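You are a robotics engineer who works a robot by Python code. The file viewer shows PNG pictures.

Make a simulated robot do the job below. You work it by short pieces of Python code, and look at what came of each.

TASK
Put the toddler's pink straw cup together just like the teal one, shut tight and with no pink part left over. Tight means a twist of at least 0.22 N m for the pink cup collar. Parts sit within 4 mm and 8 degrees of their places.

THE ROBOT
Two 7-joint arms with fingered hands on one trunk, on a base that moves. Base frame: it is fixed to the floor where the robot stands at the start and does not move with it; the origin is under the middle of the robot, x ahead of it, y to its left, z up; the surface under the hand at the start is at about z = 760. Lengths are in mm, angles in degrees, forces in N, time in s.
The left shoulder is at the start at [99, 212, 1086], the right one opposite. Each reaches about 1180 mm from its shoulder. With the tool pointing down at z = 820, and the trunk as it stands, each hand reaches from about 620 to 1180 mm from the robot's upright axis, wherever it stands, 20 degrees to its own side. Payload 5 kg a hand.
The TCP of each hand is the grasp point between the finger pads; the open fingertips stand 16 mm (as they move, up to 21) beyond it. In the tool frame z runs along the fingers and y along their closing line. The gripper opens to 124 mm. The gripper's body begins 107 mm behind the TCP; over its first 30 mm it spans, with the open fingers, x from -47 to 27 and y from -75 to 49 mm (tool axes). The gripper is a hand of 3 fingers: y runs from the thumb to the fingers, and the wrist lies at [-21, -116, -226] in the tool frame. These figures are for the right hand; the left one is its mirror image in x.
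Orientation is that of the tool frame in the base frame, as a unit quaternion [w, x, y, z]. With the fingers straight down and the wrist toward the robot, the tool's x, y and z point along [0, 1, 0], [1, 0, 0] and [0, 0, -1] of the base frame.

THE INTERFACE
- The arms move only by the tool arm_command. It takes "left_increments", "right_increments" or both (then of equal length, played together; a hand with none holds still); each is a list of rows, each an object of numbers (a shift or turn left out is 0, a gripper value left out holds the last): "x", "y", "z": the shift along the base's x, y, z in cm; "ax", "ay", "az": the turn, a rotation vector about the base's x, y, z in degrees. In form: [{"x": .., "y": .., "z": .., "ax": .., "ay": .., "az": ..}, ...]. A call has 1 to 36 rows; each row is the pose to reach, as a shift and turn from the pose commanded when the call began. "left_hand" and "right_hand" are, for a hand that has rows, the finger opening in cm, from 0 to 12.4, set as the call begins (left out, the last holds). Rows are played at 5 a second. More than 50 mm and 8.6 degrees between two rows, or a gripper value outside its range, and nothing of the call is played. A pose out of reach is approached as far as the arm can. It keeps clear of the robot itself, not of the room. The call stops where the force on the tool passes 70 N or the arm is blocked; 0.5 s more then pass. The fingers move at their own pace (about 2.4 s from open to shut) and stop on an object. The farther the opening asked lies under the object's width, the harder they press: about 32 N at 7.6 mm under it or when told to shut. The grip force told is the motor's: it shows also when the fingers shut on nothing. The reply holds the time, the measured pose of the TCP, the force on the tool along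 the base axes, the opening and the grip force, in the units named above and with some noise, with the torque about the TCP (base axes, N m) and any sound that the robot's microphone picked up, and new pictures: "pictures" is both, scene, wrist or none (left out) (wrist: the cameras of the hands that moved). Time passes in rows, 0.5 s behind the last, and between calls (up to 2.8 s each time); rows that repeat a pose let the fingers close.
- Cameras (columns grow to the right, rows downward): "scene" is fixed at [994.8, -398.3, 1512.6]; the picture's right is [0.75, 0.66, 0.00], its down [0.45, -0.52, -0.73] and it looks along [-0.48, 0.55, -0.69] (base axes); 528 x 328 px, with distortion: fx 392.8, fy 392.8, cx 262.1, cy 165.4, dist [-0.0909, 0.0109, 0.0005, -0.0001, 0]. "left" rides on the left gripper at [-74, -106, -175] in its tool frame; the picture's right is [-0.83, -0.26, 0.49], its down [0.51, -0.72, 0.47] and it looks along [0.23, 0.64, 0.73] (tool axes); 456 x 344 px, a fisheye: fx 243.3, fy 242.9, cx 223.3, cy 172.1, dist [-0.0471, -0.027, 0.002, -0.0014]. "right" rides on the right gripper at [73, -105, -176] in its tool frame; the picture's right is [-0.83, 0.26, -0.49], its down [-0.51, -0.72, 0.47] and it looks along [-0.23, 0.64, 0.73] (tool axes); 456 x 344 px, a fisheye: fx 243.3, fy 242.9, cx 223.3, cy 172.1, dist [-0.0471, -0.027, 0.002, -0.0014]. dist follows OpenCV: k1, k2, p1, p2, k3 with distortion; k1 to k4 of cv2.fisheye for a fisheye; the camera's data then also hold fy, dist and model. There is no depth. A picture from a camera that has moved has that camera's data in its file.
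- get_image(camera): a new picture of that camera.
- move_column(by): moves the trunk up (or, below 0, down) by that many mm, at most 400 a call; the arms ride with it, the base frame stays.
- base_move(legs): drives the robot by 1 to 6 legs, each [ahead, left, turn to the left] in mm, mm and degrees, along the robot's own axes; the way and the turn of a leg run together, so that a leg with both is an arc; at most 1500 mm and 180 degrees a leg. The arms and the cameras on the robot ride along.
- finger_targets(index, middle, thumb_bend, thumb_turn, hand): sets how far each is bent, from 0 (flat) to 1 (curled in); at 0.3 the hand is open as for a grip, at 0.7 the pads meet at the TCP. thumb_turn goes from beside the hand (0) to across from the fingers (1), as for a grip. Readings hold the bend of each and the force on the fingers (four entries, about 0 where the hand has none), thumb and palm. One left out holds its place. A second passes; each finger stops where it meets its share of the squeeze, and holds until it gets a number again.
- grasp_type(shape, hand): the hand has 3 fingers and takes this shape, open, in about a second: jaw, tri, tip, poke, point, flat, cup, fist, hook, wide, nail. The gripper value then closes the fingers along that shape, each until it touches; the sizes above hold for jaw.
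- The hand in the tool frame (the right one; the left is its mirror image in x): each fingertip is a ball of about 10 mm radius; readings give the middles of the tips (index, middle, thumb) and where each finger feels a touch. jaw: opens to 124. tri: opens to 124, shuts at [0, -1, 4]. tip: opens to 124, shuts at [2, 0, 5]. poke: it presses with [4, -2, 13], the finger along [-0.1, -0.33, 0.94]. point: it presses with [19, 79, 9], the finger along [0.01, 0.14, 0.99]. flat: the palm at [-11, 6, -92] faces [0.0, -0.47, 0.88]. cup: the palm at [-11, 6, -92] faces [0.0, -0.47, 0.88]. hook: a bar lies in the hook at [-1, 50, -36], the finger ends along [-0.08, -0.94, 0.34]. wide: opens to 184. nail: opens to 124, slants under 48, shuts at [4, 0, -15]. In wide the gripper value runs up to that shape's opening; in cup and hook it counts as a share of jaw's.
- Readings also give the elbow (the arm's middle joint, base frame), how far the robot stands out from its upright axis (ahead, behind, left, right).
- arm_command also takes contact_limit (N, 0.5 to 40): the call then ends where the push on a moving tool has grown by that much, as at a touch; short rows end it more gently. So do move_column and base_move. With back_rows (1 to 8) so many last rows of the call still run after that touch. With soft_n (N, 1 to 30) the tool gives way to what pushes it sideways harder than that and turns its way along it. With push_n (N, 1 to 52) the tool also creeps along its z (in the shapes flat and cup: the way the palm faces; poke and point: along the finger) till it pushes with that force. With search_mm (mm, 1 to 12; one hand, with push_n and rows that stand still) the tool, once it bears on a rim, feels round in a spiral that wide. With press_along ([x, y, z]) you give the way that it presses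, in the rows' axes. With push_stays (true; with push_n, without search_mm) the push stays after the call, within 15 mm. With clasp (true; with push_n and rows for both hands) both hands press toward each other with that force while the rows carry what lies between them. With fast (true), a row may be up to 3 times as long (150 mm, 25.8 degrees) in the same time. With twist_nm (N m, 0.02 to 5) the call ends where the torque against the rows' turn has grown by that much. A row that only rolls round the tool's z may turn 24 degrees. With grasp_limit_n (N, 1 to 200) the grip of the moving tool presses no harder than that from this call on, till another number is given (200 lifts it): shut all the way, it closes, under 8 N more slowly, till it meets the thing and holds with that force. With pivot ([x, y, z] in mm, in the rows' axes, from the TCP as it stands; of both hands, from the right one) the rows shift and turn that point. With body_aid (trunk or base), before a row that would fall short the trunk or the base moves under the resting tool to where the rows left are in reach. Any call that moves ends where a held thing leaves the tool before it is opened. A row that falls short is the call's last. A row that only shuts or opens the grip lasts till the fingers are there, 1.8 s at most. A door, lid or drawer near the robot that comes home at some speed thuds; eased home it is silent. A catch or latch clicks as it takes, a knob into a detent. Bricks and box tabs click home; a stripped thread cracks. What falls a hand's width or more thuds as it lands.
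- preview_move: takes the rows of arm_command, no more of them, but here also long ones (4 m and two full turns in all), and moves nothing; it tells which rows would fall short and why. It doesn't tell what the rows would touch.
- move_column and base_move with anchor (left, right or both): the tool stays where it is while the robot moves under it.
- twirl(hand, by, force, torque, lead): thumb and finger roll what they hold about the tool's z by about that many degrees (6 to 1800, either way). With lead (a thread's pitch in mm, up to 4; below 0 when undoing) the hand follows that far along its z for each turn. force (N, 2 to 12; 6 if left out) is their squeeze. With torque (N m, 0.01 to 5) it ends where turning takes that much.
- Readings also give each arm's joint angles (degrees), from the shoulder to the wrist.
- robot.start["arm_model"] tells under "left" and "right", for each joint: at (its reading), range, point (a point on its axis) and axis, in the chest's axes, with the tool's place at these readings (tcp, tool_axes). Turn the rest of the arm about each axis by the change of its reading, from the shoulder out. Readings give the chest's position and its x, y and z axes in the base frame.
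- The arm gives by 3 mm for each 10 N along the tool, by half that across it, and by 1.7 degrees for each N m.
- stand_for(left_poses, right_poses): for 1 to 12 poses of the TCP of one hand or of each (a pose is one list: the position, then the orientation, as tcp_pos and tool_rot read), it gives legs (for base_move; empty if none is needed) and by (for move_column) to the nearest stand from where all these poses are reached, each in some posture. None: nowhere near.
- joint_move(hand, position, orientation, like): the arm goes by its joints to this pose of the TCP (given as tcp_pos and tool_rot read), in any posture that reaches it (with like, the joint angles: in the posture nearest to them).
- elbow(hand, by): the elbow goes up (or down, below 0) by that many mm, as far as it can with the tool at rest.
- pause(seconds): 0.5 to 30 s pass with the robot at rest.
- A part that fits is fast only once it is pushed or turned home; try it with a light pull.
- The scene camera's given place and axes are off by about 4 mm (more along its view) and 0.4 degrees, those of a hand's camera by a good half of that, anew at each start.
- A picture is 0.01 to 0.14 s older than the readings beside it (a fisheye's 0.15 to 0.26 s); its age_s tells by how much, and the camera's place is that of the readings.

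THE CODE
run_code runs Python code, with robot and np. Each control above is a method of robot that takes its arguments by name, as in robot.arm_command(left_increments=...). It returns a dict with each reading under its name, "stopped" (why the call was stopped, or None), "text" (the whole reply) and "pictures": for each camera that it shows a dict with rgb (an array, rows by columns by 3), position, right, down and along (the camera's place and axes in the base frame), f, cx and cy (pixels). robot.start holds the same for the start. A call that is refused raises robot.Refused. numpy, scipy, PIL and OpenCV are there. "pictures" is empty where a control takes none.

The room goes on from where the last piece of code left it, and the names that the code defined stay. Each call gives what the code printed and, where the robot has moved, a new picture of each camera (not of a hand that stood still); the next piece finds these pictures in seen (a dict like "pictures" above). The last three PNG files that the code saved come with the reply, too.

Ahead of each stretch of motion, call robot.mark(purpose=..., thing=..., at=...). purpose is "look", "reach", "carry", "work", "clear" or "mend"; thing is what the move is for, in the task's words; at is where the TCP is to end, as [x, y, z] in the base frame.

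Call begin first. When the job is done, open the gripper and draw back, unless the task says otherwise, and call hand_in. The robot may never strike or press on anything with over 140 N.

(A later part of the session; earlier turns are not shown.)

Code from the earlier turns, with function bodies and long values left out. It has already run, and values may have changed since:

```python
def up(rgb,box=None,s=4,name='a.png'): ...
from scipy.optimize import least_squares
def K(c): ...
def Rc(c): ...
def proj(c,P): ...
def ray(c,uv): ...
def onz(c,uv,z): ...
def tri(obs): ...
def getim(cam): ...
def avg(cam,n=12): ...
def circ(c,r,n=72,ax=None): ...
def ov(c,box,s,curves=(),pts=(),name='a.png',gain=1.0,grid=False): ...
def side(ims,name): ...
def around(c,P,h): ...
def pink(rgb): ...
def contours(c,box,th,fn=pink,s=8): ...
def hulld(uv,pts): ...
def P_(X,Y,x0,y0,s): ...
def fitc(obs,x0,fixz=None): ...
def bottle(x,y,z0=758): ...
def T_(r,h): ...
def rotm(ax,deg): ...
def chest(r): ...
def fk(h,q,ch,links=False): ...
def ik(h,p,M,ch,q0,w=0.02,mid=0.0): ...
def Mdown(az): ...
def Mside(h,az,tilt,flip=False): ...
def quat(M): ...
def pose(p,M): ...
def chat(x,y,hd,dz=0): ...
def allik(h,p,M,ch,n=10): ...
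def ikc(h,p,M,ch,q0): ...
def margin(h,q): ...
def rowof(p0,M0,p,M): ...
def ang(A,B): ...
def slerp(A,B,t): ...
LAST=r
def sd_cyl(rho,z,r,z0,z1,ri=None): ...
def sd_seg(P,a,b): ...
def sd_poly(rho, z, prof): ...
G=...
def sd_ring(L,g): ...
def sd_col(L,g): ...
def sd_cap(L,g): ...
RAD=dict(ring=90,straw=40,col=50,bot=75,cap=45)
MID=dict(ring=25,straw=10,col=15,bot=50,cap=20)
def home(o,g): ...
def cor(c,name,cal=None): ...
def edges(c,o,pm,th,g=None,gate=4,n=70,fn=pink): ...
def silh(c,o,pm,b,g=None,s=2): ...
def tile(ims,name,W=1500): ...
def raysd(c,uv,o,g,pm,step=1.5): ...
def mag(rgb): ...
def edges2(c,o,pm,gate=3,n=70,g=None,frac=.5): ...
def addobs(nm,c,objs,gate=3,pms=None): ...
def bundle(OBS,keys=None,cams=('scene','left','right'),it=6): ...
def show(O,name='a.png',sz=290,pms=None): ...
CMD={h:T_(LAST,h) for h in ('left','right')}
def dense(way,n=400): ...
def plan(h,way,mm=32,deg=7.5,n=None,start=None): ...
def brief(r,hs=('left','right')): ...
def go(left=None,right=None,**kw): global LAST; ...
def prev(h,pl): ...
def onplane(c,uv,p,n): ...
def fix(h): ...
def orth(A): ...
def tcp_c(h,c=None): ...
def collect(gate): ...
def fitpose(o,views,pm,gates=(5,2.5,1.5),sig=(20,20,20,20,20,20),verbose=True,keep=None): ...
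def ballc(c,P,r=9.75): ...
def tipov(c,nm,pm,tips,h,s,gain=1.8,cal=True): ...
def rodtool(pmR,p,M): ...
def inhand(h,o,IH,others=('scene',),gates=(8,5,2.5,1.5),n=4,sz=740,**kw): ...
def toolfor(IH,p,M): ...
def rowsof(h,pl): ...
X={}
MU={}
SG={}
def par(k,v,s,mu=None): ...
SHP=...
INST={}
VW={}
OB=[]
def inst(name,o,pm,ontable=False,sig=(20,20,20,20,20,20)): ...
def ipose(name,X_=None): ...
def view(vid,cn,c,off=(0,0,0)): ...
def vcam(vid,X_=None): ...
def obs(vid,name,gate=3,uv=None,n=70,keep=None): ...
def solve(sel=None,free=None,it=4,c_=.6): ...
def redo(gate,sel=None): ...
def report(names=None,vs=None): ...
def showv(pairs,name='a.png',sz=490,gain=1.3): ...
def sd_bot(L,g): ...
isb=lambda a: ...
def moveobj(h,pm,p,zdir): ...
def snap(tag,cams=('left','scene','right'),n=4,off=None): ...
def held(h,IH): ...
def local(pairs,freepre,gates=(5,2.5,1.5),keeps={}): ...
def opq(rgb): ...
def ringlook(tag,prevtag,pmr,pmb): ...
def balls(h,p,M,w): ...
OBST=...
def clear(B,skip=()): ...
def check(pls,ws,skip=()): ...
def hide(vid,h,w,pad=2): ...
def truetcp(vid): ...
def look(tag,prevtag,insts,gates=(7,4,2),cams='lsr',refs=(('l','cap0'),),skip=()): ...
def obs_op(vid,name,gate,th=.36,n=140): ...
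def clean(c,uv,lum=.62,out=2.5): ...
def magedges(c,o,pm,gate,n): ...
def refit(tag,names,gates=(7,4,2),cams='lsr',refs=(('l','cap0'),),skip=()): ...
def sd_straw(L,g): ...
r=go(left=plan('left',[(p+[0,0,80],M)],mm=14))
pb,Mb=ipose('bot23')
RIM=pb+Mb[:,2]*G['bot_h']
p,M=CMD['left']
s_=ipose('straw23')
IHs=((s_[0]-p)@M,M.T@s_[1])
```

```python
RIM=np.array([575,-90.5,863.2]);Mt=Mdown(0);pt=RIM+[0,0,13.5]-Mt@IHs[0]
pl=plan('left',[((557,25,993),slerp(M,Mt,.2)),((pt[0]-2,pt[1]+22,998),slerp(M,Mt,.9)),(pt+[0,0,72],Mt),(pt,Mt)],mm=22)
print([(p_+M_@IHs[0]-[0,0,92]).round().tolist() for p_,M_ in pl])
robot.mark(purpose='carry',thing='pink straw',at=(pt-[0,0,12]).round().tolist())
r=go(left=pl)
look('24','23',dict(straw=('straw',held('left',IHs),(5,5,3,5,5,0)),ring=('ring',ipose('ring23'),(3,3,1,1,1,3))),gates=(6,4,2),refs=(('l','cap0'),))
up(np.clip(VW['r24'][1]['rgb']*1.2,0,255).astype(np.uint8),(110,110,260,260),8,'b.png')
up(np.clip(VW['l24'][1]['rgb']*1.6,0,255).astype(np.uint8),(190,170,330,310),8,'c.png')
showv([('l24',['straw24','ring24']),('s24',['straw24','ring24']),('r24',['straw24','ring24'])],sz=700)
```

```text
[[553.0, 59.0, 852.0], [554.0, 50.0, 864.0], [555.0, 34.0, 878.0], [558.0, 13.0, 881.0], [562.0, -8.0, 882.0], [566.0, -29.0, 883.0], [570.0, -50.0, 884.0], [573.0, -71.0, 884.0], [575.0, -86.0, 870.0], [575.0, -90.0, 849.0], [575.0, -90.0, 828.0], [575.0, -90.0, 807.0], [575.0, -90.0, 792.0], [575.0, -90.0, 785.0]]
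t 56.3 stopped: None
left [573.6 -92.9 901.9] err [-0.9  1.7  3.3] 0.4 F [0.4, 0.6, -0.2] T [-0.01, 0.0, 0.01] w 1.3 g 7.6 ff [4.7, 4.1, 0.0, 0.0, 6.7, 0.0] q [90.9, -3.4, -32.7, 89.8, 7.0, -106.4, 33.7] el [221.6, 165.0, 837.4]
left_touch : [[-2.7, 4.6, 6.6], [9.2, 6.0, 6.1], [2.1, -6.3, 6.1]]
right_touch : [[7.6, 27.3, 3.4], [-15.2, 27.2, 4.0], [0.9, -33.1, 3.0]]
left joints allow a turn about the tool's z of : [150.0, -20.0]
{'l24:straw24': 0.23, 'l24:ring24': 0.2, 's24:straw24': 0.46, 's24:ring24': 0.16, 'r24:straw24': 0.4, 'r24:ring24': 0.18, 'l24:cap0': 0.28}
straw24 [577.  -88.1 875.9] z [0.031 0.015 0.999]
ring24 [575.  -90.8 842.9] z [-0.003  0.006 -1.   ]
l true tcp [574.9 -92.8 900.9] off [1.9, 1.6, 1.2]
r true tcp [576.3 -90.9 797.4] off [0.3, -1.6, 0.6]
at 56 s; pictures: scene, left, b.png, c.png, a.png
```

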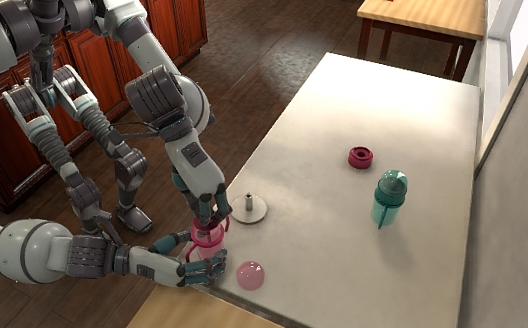

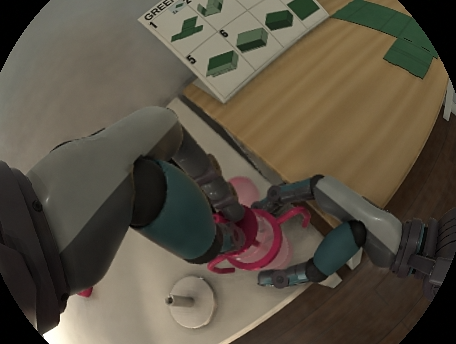

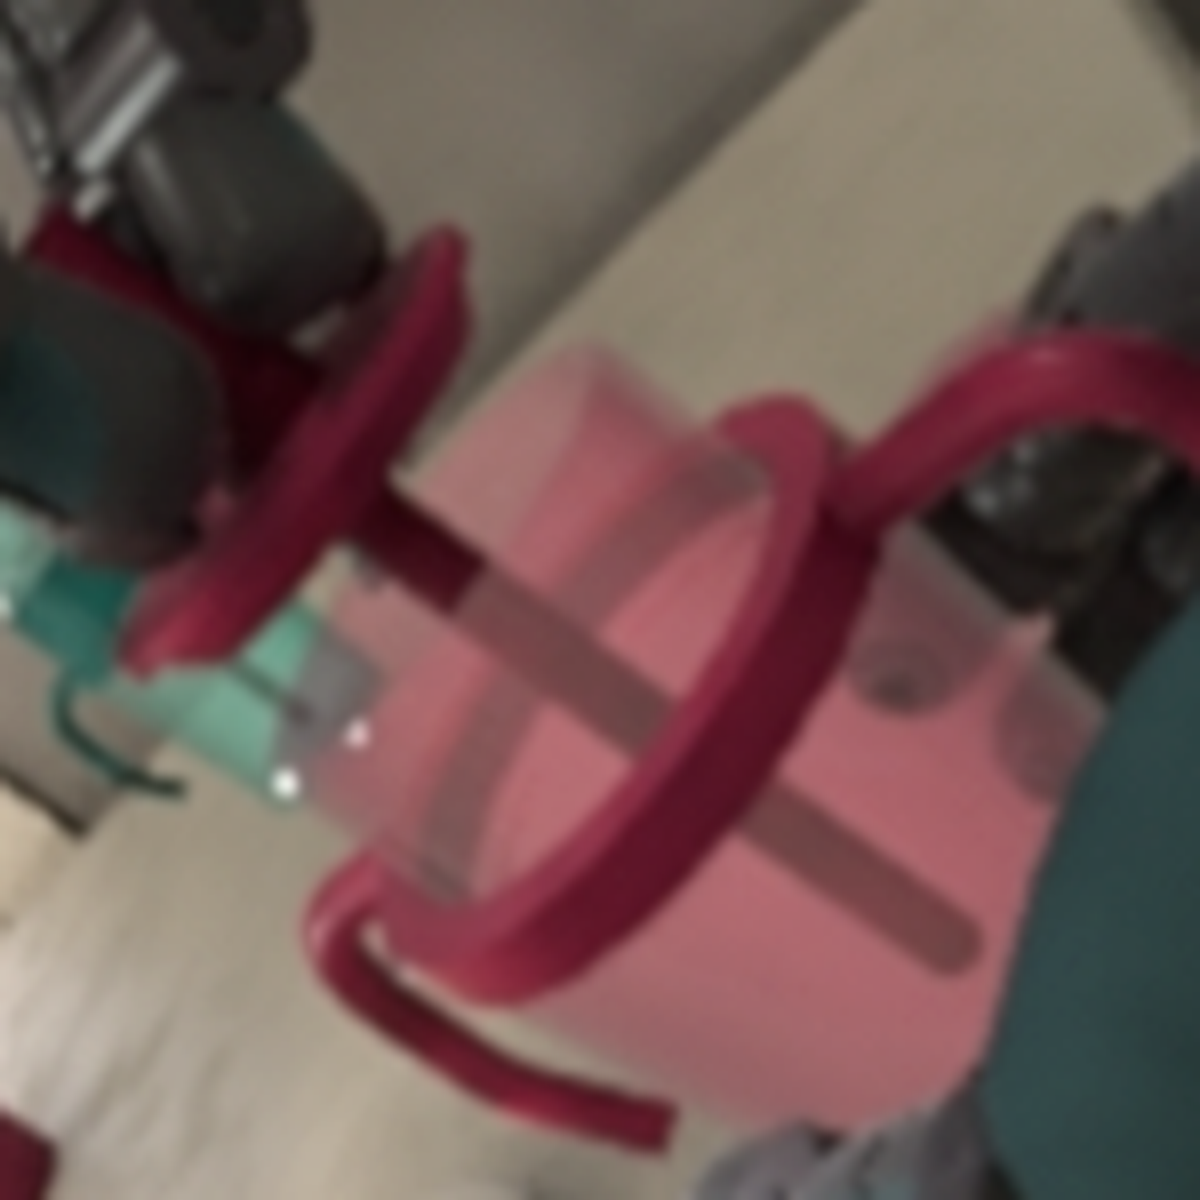

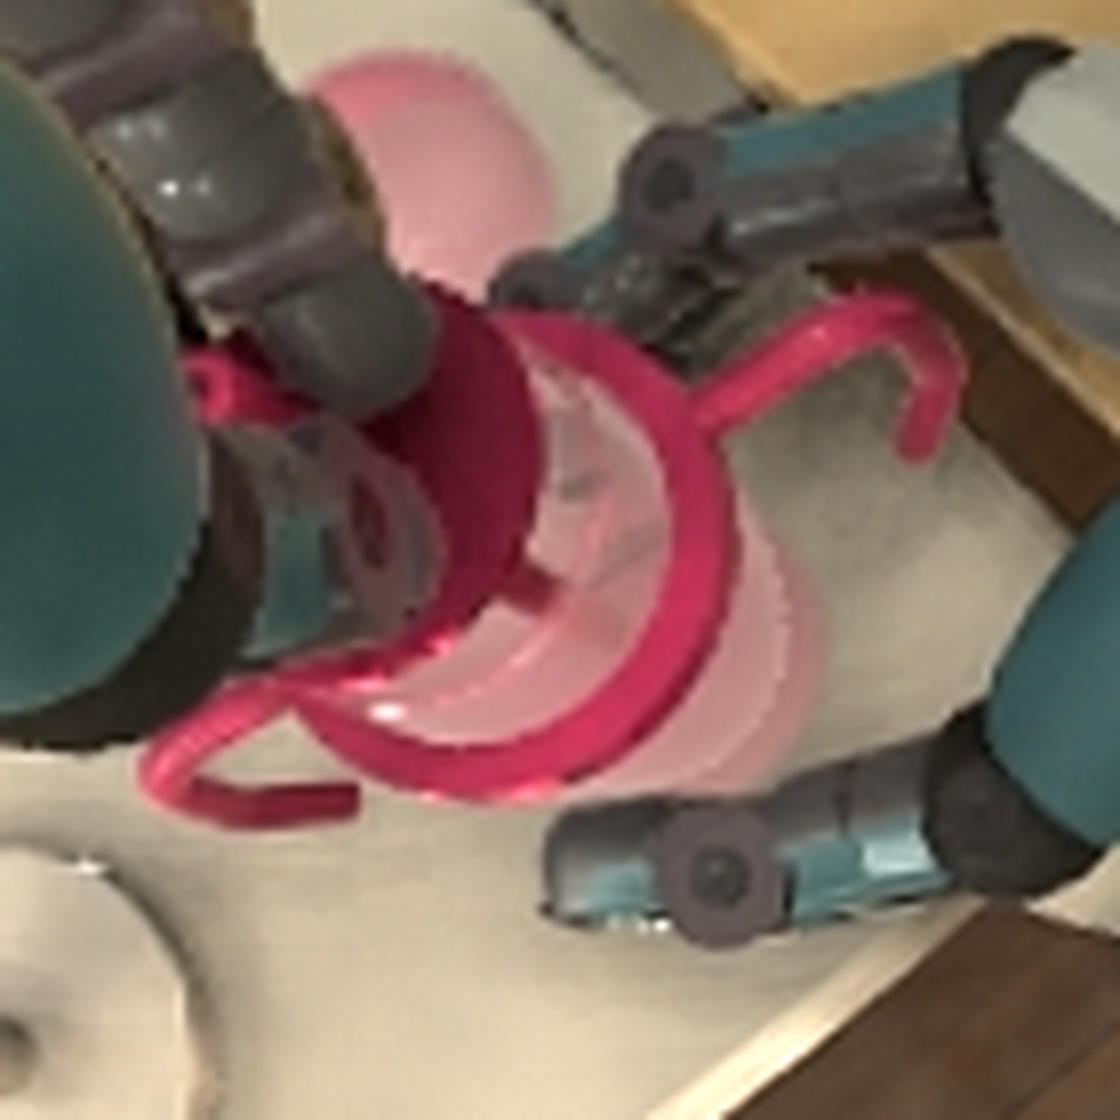

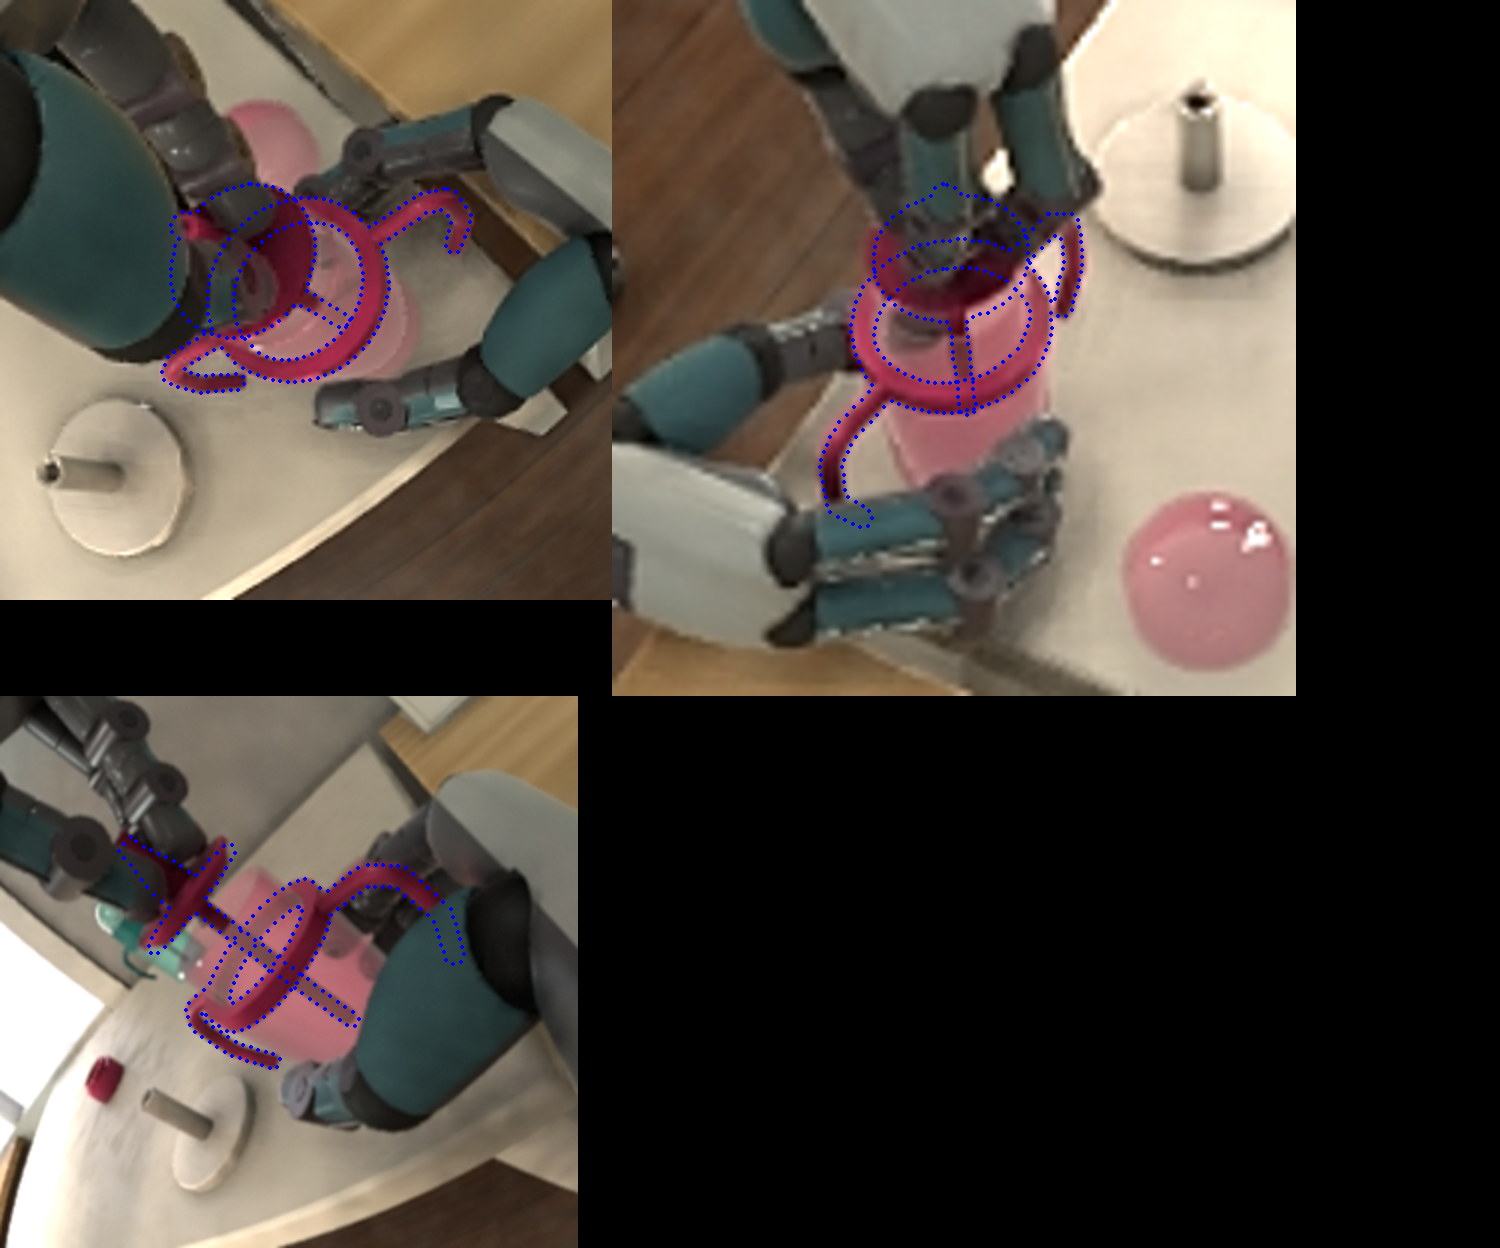

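```python
def circfit(obsl,x0,r=None,sig=(5,5,3,1)):
    # obsl: (camera, pixels) on a level circle
    def res(x):
        out=[]
        for c,uv in obsl:
            Q=proj(c,circ(x[:3],x[3],720));out+=list(np.linalg.norm(np.array(uv)[:,None]-Q[None],axis=2).min(1))
        return np.r_[out,(x-x0)/np.array(sig)*.5]
    r_=least_squares(res,np.array(x0,float),diff_step=None,x_scale=1,jac='3-point');return r_.x.round(1),r_.fun[:-4].round(1)
cr=vcam('r24');cl=vcam('l24');cs_=vcam('s24')
rimc=[575,-90.3,863.2];dc=[576.3,-88.3,877.6]
cur=[circ(rimc,25.8,90),circ(dc,26.6,90),circ([575,-90.3,842.9],25.8,90)]
side([ov(cr,(120,130,220,240),8,cur,name=None,gain=1.3),ov(cl,(205,195,290,280),8,cur,name=None,gain=1.7)],'a.png')
ov(cs_,(185,205,235,255),18,cur,name='b.png',gain=1.3)
```

```text
at 56 s; pictures: a.png, b.png
```

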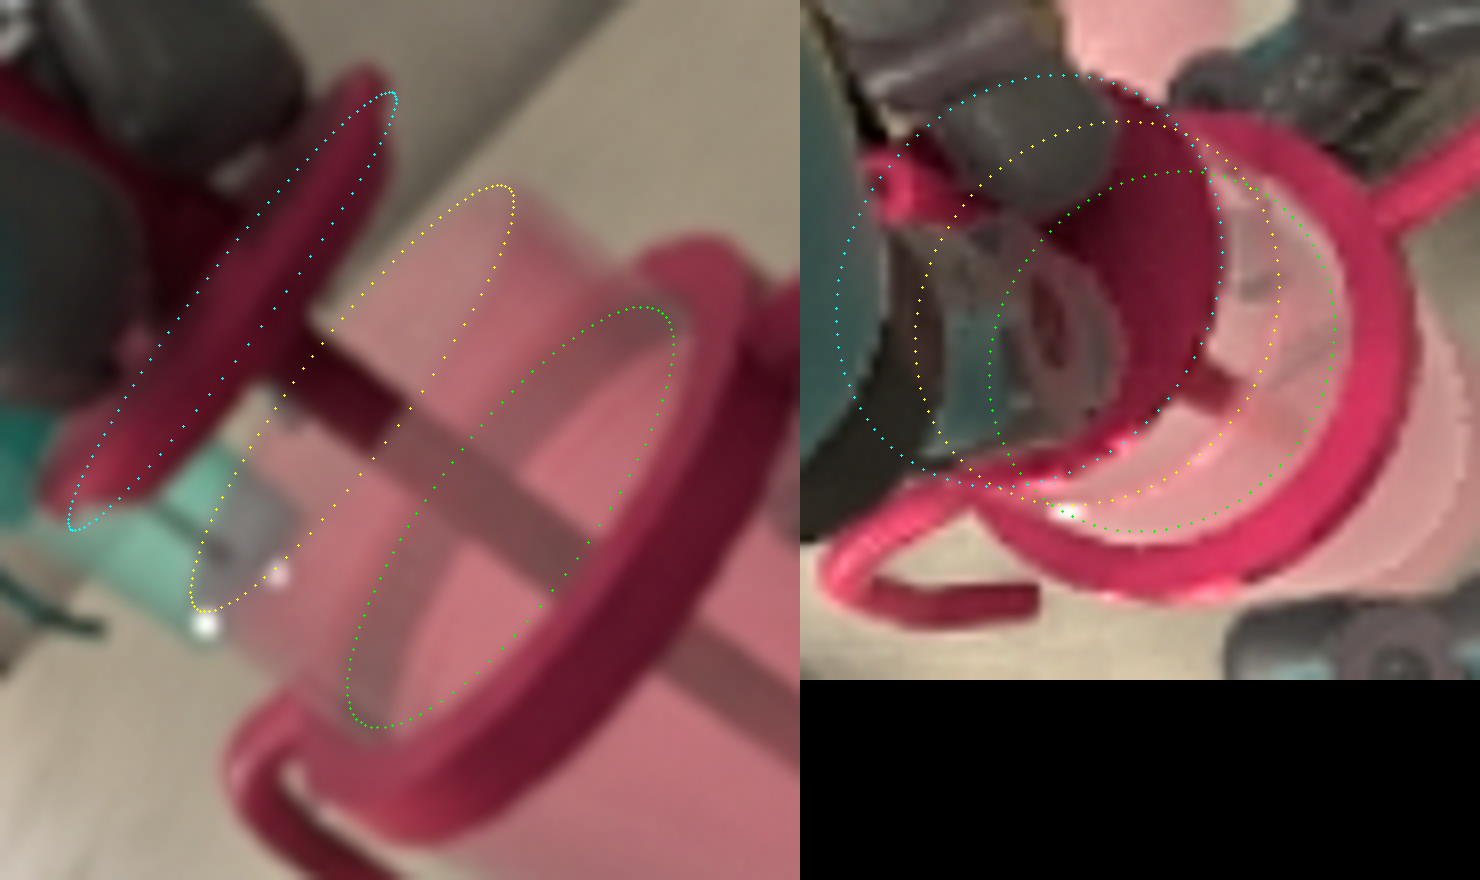

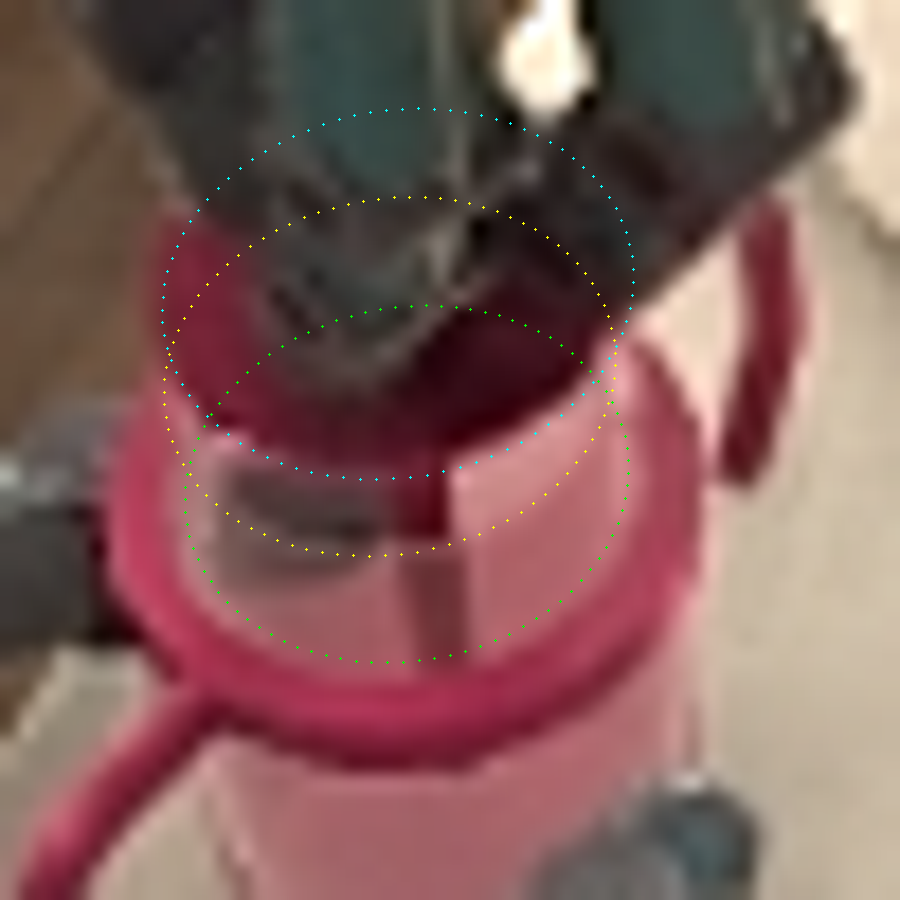

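```python
p,M=CMD['left']
r=go(left=plan('left',[(p+[-0.8,0.3,-6],M),(p+[-0.8,0.3,-18],M)],mm=3.5),contact_limit=2.0)
print(r['text'][:300])
R25=avg('right',4);L25=avg('left',4);S25=avg('scene',4)
view('r25','right',R25,[X[f'r24~{i}'] for i in range(3)]);view('s25','scene',S25)
cur=[circ([574.5,-89.8,863.2],26.2,60)]
side([ov(vcam('r25'),(120,130,220,240),8,cur,name=None,gain=1.3),ov(L25,(205,195,290,280),8,name=None,gain=1.7)],'a.png')
ov(vcam('s25'),(185,205,235,255),16,cur,name='b.png',gain=1.3)
```

```text
t 58.4 stopped: stopped in row 8 (left hand): the force on the tool changed by as much as was asked; the commanded pose now lies on the row's line, as far along as the tool got
left [572.4 -94.5 884.7] err [0. 0. 0.] 0.0 F [0.7, -0.2, 0.5] T [-0.01, -0.05, 0.02] w 1.3 g 7.5 ff [5.8, 4.3, 0.0, 0.0, 7.2, 0.0] q [94.7, 3.4, -41.9, 90.1, 17.1, -103.6, 42.8] el [237.2, 215.4, 854.9]
left_touch : [[-3.2, 5.4, 7.1], [10.8, 6.0, 7.0], [0.6, -6.6, 6.4]]
right_touch : [[8.0, 27.2, 3.1], [-14.5, 27.0, 3.3], [0.5, -33.1, 2.8]]
left joints allow a turn about the tool's z of : [150.0, -130.0]
stopped in row 8 (left hand) : the force on the tool changed by as much as was asked; the commanded pose now lies on the row's line, as far along as the tool got
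t: 58.4
left_tcp_pos: [572.4, -94.5, 884.7]
left_tool_rot: [-0.001, 0.709, 0.706, 0.001]
left_contact_force: [0.7, -0.2, 0.5]
left_torque: [-0.01, -0.05, 0.02]
left_width: 1.3
left_grasp_force: 7.5
left_shape: jaw
left_bend: [0.7, 0.7, 0.68, 1.0]
left_finger forces: [5.8, 4.3, 0.0, 0.0, 7.2, 0.0]
le
at 58 s; pictures: scene, left, a.png, b.png
```

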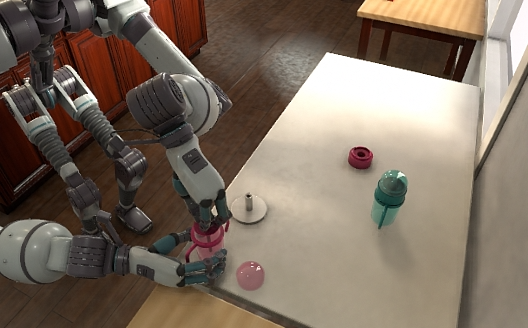

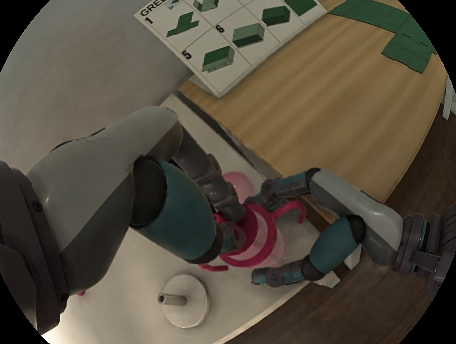

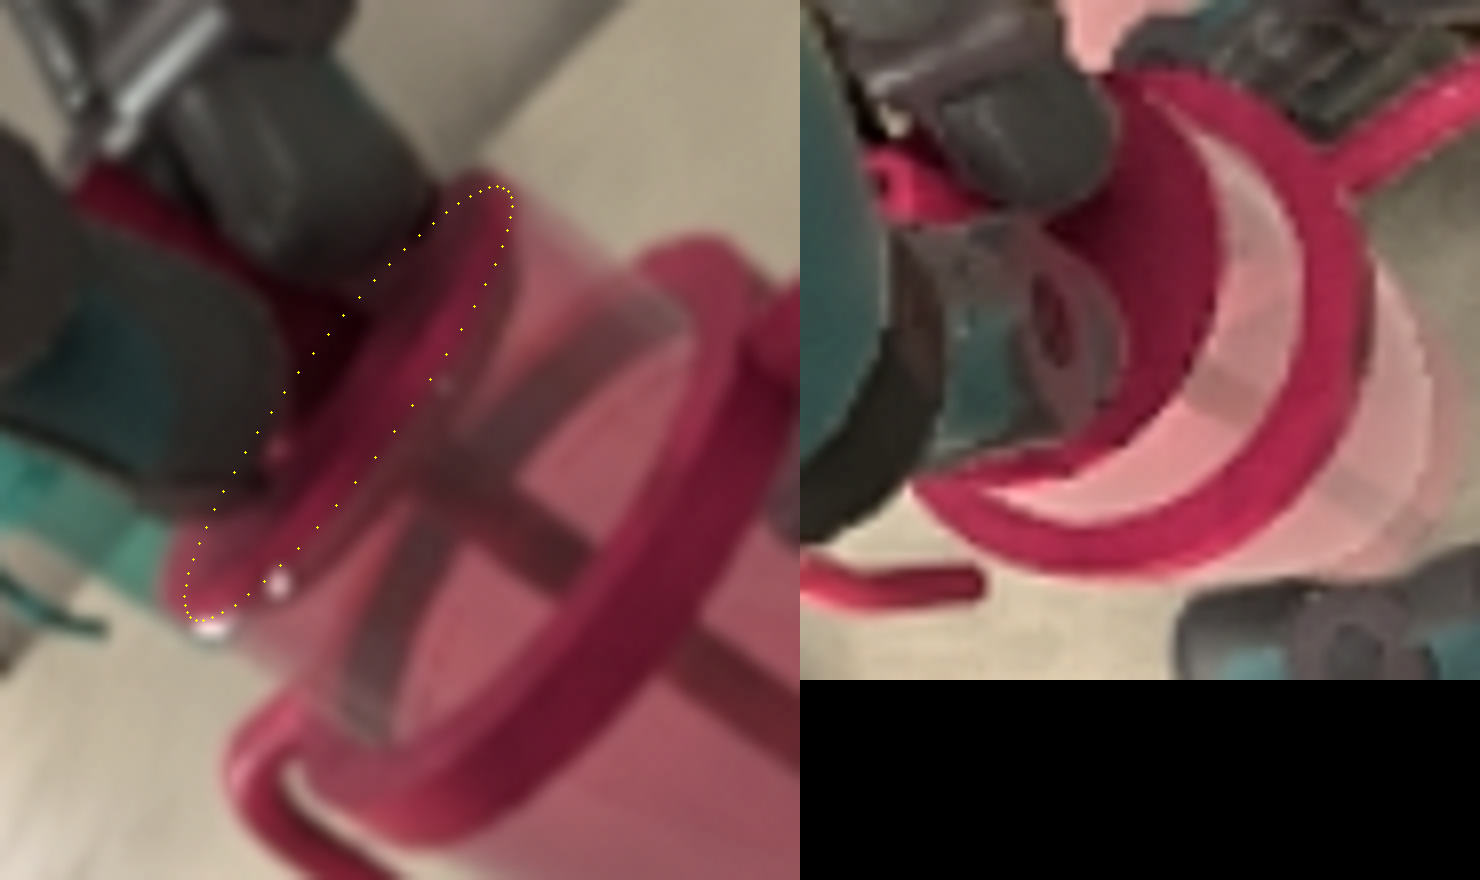

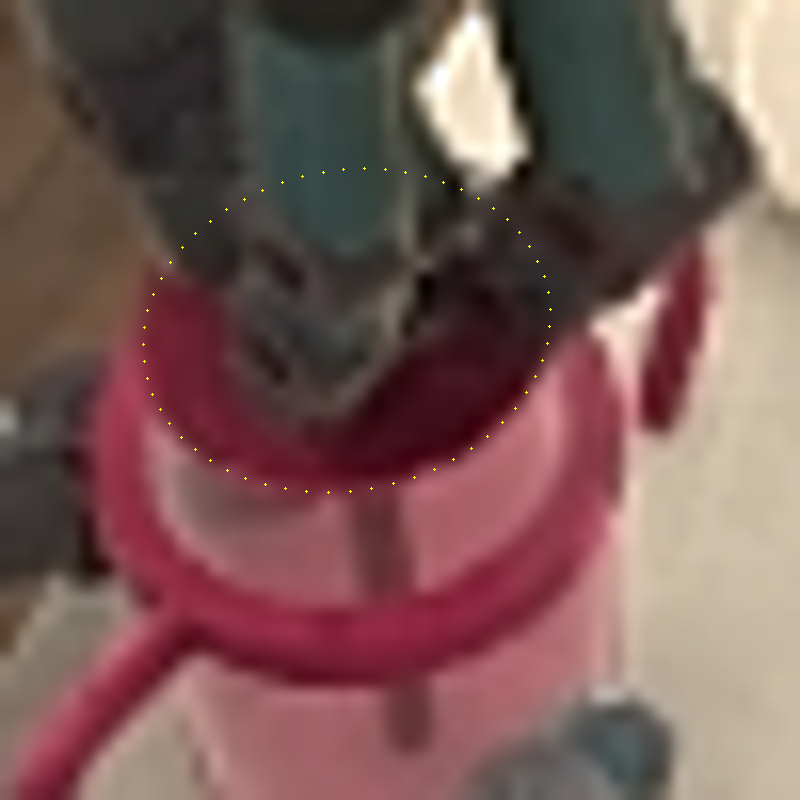

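```python
OBST.update(straw=(551,63,8,813),spout=(575,-90,9,900))
p,M=CMD['left'];COL=ipose('col0')[0];Mk=Mdown(25)
pk=COL+[0,0,23]-Mk@np.array([2.0,-1.5,0])
pl=[CMD['left']]+plan('left',[(p+[0,0,40],M),((590,-20,960),slerp(M,Mk,.2)),((640,280,930),slerp(M,Mk,.8)),(pk+[0,0,62],Mk)],mm=38)
print(len(pl));check(dict(left=pl[4:]),dict(left=95,right=58));prev('left',pl)
robot.mark(purpose='reach',thing='pink cup collar',at=pk.round().tolist())
r=go(left=pl,left_hand=9.4)
look('26','24',dict(col=('col',(COL,np.eye(3)),(3,3,.5,.5,.5,0)),straw=('straw',(np.array([574.5,-89.8,865]),np.eye(3)),(3,3,2,2,2,0)),ring=('ring',ipose('ring24'),(3,3,1,1,1,3))),gates=(7,4,2),refs=(('r','col0'),),skip=(('l','straw'),('l','ring'),('r','col')))
p,M=truetcp('l26');print('collar in tool',((ipose('col26')[0]-p)@M).round(1))
showv([('l26',['col26']),('s26',['straw26','ring26']),('r26',['straw26','ring26'])],sz=700)
```

```text
19
{'l:spout': (69, 0), 'l:col': (43, 14), 'l:teal': (43, 9)}
every row is in reach
t 64.7 stopped: None
left [667.8 397.2 846.7] err [2.3 0.6 0.9] 0.1 F [-0.6, -0.6, 0.5] T [-0.03, -0.01, -0.04] w 94.2 g 0.0 ff [0.0, 0.0, 0.1, 0.0, 0.1, 0.0] q [97.4, 40.8, -42.2, 79.4, 34.8, -85.5, 44.6] el [160.2, 505.8, 923.0]
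right_touch : [[8.1, 27.5, 3.4], [-14.7, 27.4, 3.7], [1.4, -33.5, 3.1]]
left joints allow a turn about the tool's z of : [110.0, -60.0]
{'l26:col26': 0.11, 's26:col26': 0.12, 's26:straw26': 0.55, 's26:ring26': 0.15, 'r26:straw26': 0.51, 'r26:ring26': 0.25, 'r26:col0': 0.16}
col26 [664.  396.9 760.6] z [-0.001  0.001  1.   ]
straw26 [582.  -83.5 861.2] z [ 0.003 -0.025  1.   ]
ring26 [575.5 -91.4 842.3] z [-0.016  0.008 -1.   ]
l true tcp [669.  396.1 847. ] off [1.2, -1.3, 0.3]
r true tcp [577.3 -90.2 796.4] off [1.2, -0.8, -0.3]
collar in tool [ 2.9 -4.5 86.5]
at 65 s; pictures: scene, left, a.png
```

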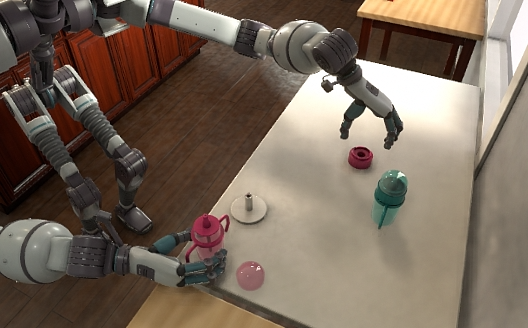

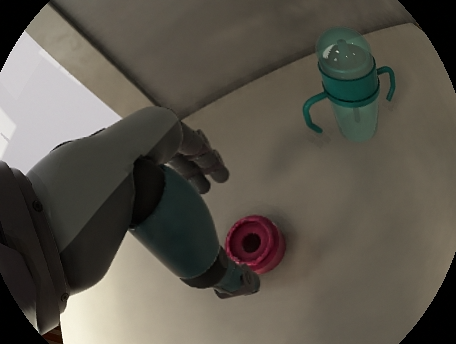

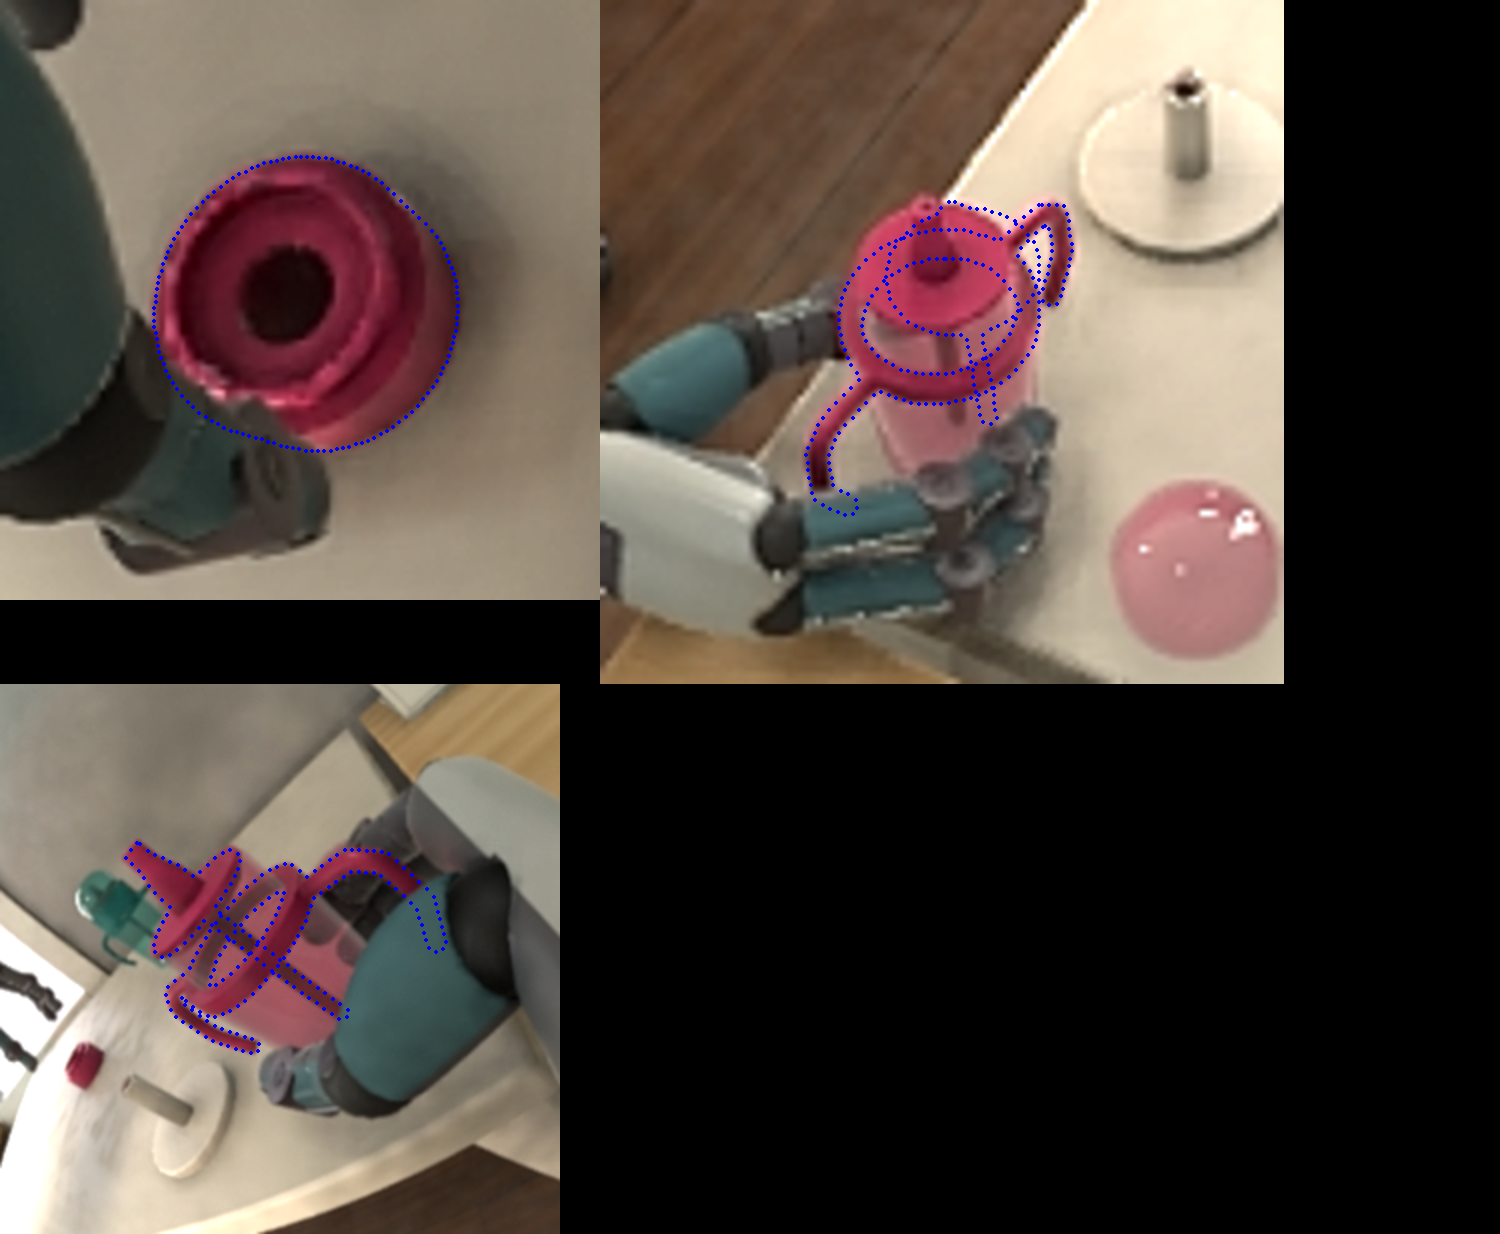

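```python
inst('straw26','straw',(np.array([574.5,-89.8,864.7]),np.eye(3)),sig=(3,3,2,1,1,0))
def farfrom(vid,other,d=2.5):
    return lambda uv: raysd(vcam(vid),uv,INST[other][0],G,ipose(other))>d
for gt in(2.5,1.5):
    for v in('s26','r26'):
        u=magedges(vcam(v),'straw',ipose('straw26'),gt,200);u=u[farfrom(v,'ring26',1.5)(u)];obs(v,'straw26',uv=u);SG[f'd:{v}:straw26']=.08;X[f'd:{v}:straw26']=0.
    print(solve(lambda a:a[0][1:]=='26',lambda k:k.startswith(('straw26','r26~')),it=4,c_=gt/2))
report(['straw26'],['r26'])
side([ov(vcam('s26'),(185,205,235,255),14,pts=silh(vcam('s26'),'straw',ipose('straw26'),(185,205,235,255),s=1),name=None),ov(vcam('r26'),(115,135,215,235),7,pts=silh(vcam('r26'),'straw',ipose('straw26'),(115,135,215,235),s=1),name=None,gain=1.3)],'a.png')
up(np.clip(VW['l26'][1]['rgb']*1.9,0,255).astype(np.uint8),(295,20,405,150),9,'b.png')
up(np.clip(VW['l26'][1]['rgb']*1.9,0,255).astype(np.uint8),(215,205,295,285),12,'c.png')
```

```text
{'l26:col26': 0.12, 's26:col26': 0.12, 's26:ring26': 0.16, 'r26:ring26': 0.25, 'r26:col0': 0.16, 's26:straw26': 0.12, 'r26:straw26': 0.37}
{'l26:col26': 0.12, 's26:col26': 0.12, 's26:ring26': 0.16, 'r26:ring26': 0.23, 'r26:col0': 0.16, 's26:straw26': 0.15, 'r26:straw26': 0.38}
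straw26 [576.3 -89.5 863.2] z [ 0.018 -0.006  1.   ] x [ 1.     0.    -0.018]
{'r26': [np.float64(0.8), np.float64(-1.2), np.float64(0.1)]}
at 65 s; pictures: a.png, b.png, c.png
```

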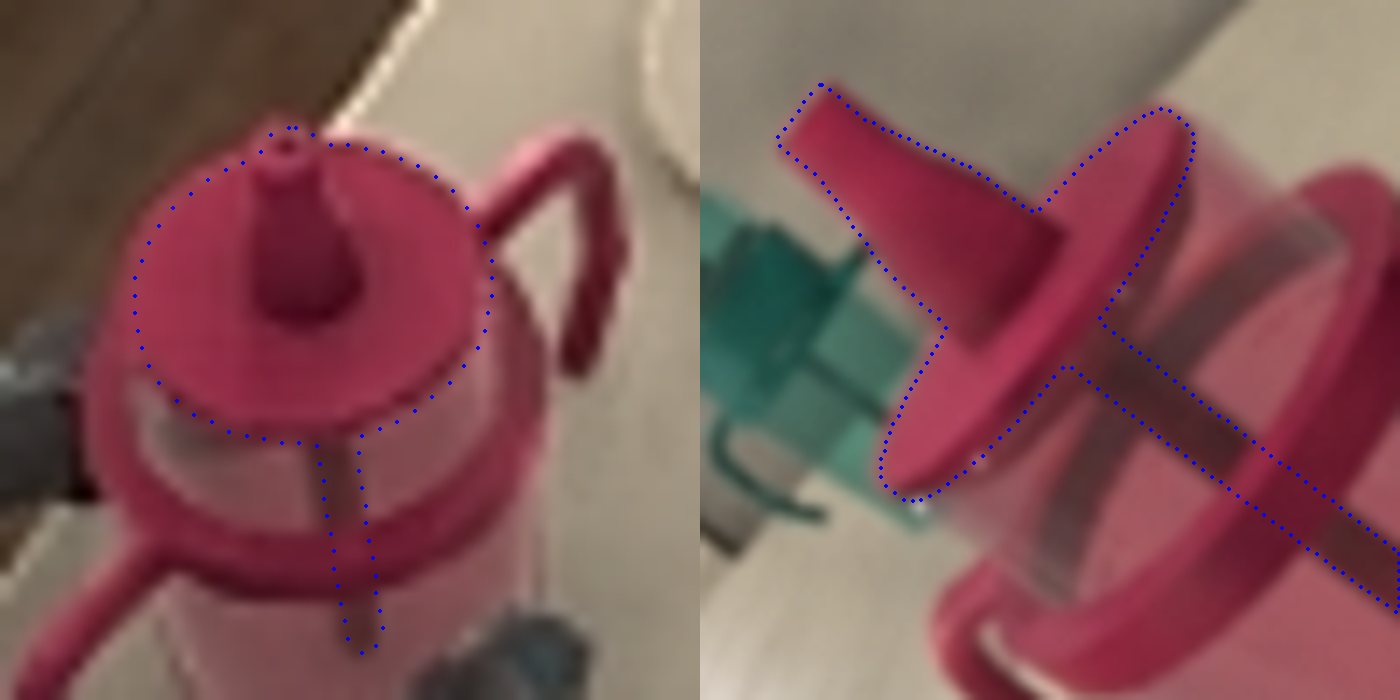

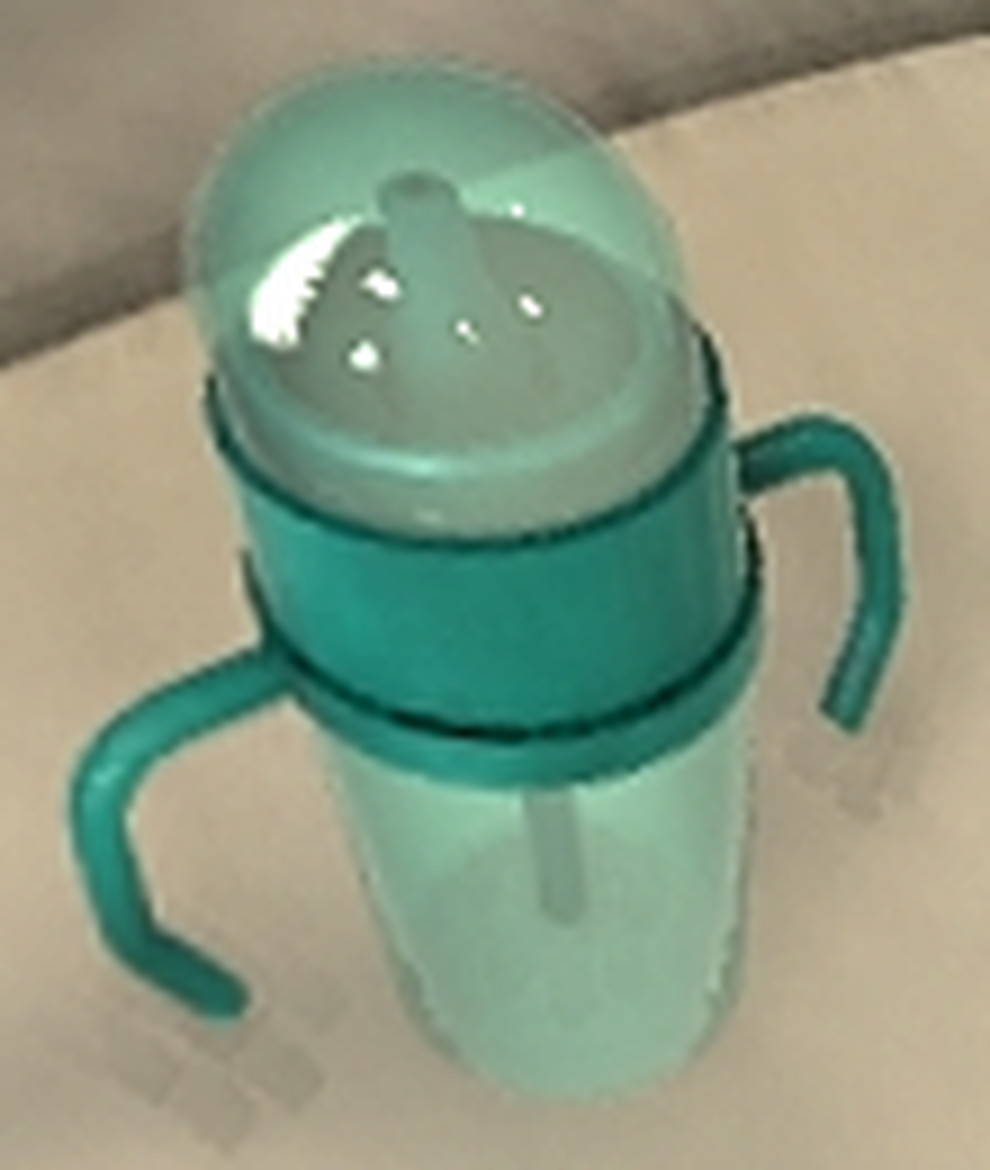

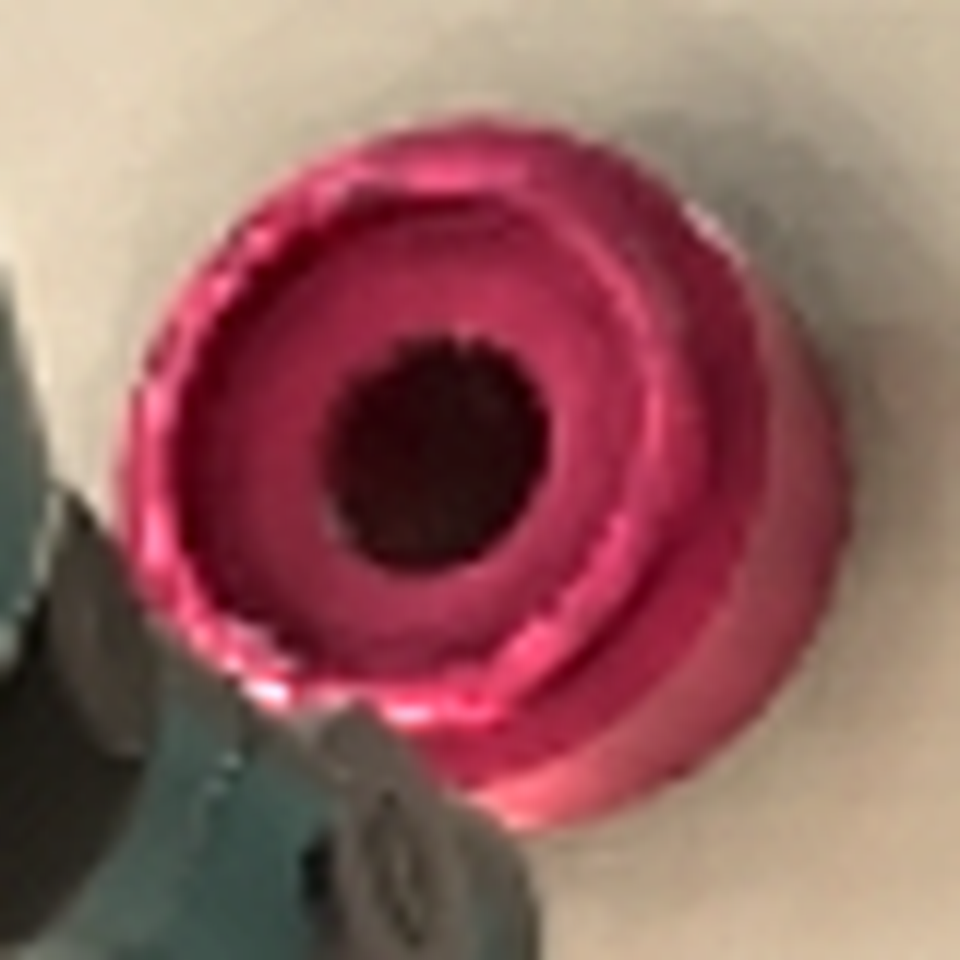

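```python
CMD['left']=(truetcp('l26')[0],CMD['left'][1]);COL=ipose('col26')[0]
pk=COL+[0,0,23]-Mk@np.array([2.5,-2.5,0])
r=go(left=plan('left',[(pk+[0,0,28],Mk),(pk,Mk)],mm=14),left_hand=8.2)
r=go(left=[CMD['left']],left_hand=0.0,grasp_limit_n=22)
print(r['left_fingertips'])
look('27','26',dict(col=('col',(COL,np.eye(3)),(3,3,.5,2,2,0))),gates=(5,3,2),cams='ls',refs=())
p,M=truetcp('l27');c_=ipose('col27');print('collar in tool',((c_[0]-p)@M).round(1))
showv([('l27',['col27']),('s27',['col27'])],sz=700)
```

```text
t 66.6 stopped: None
left [664.  398.8 782.7] err [-3.3  3.1 -0.9] 0.2 F [-0.4, 0.2, -0.3] T [-0.01, 0.03, 0.0] w 81.5 g 0.0 ff [0.0, 0.1, 0.0, 0.0, 0.0, 0.0] q [92.4, 40.7, -42.2, 79.4, 32.6, -81.1, 46.1] el [140.9, 509.9, 894.3]
right_touch : [[8.7, 27.4, 2.0], [-15.4, 27.1, 3.8], [1.0, -32.4, 3.5]]
left joints allow a turn about the tool's z of : [110.0, -110.0]
t 68.3 stopped: None
left [664.1 398.7 782.7] err [-3.2  3.  -0.9] 0.3 F [-0.1, 0.0, -0.7] T [-0.01, 0.0, 0.01] w 56.6 g 21.3 ff [13.2, 7.7, 0.0, 0.1, 21.3, 0.1] q [92.4, 40.7, -42.2, 79.4, 32.6, -81.1, 46.2] el [140.9, 509.9, 894.3]
left_mean force : [0.03, 0.2, -0.04]
left_touch : [[-7.9, 31.6, 4.7], [14.0, 31.3, 4.7], [1.1, -32.6, 3.7]]
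right_mean force : [0.04, -0.09, -0.3]
right_touch : [[9.3, 27.4, 1.6], [-15.0, 27.0, 3.6], [0.8, -33.1, 3.1]]
left joints allow a turn about the tool's z of : [110.0, -110.0]
[[-9.5, 38.1, 4.9], [16.0, 37.8, 5.2], [0.3, -40.0, 4.0]]
{'l27:col27': 0.3, 's27:col27': 0.11}
col27 [664.3 397.8 760.5] z [0.012 0.004 1.   ]
l true tcp [666.3 397.2 782. ] off [2.0, -0.1, -0.6]
collar in tool [ 1.4 -1.6 21.5]
at 68 s; pictures: scene, left, a.png
```

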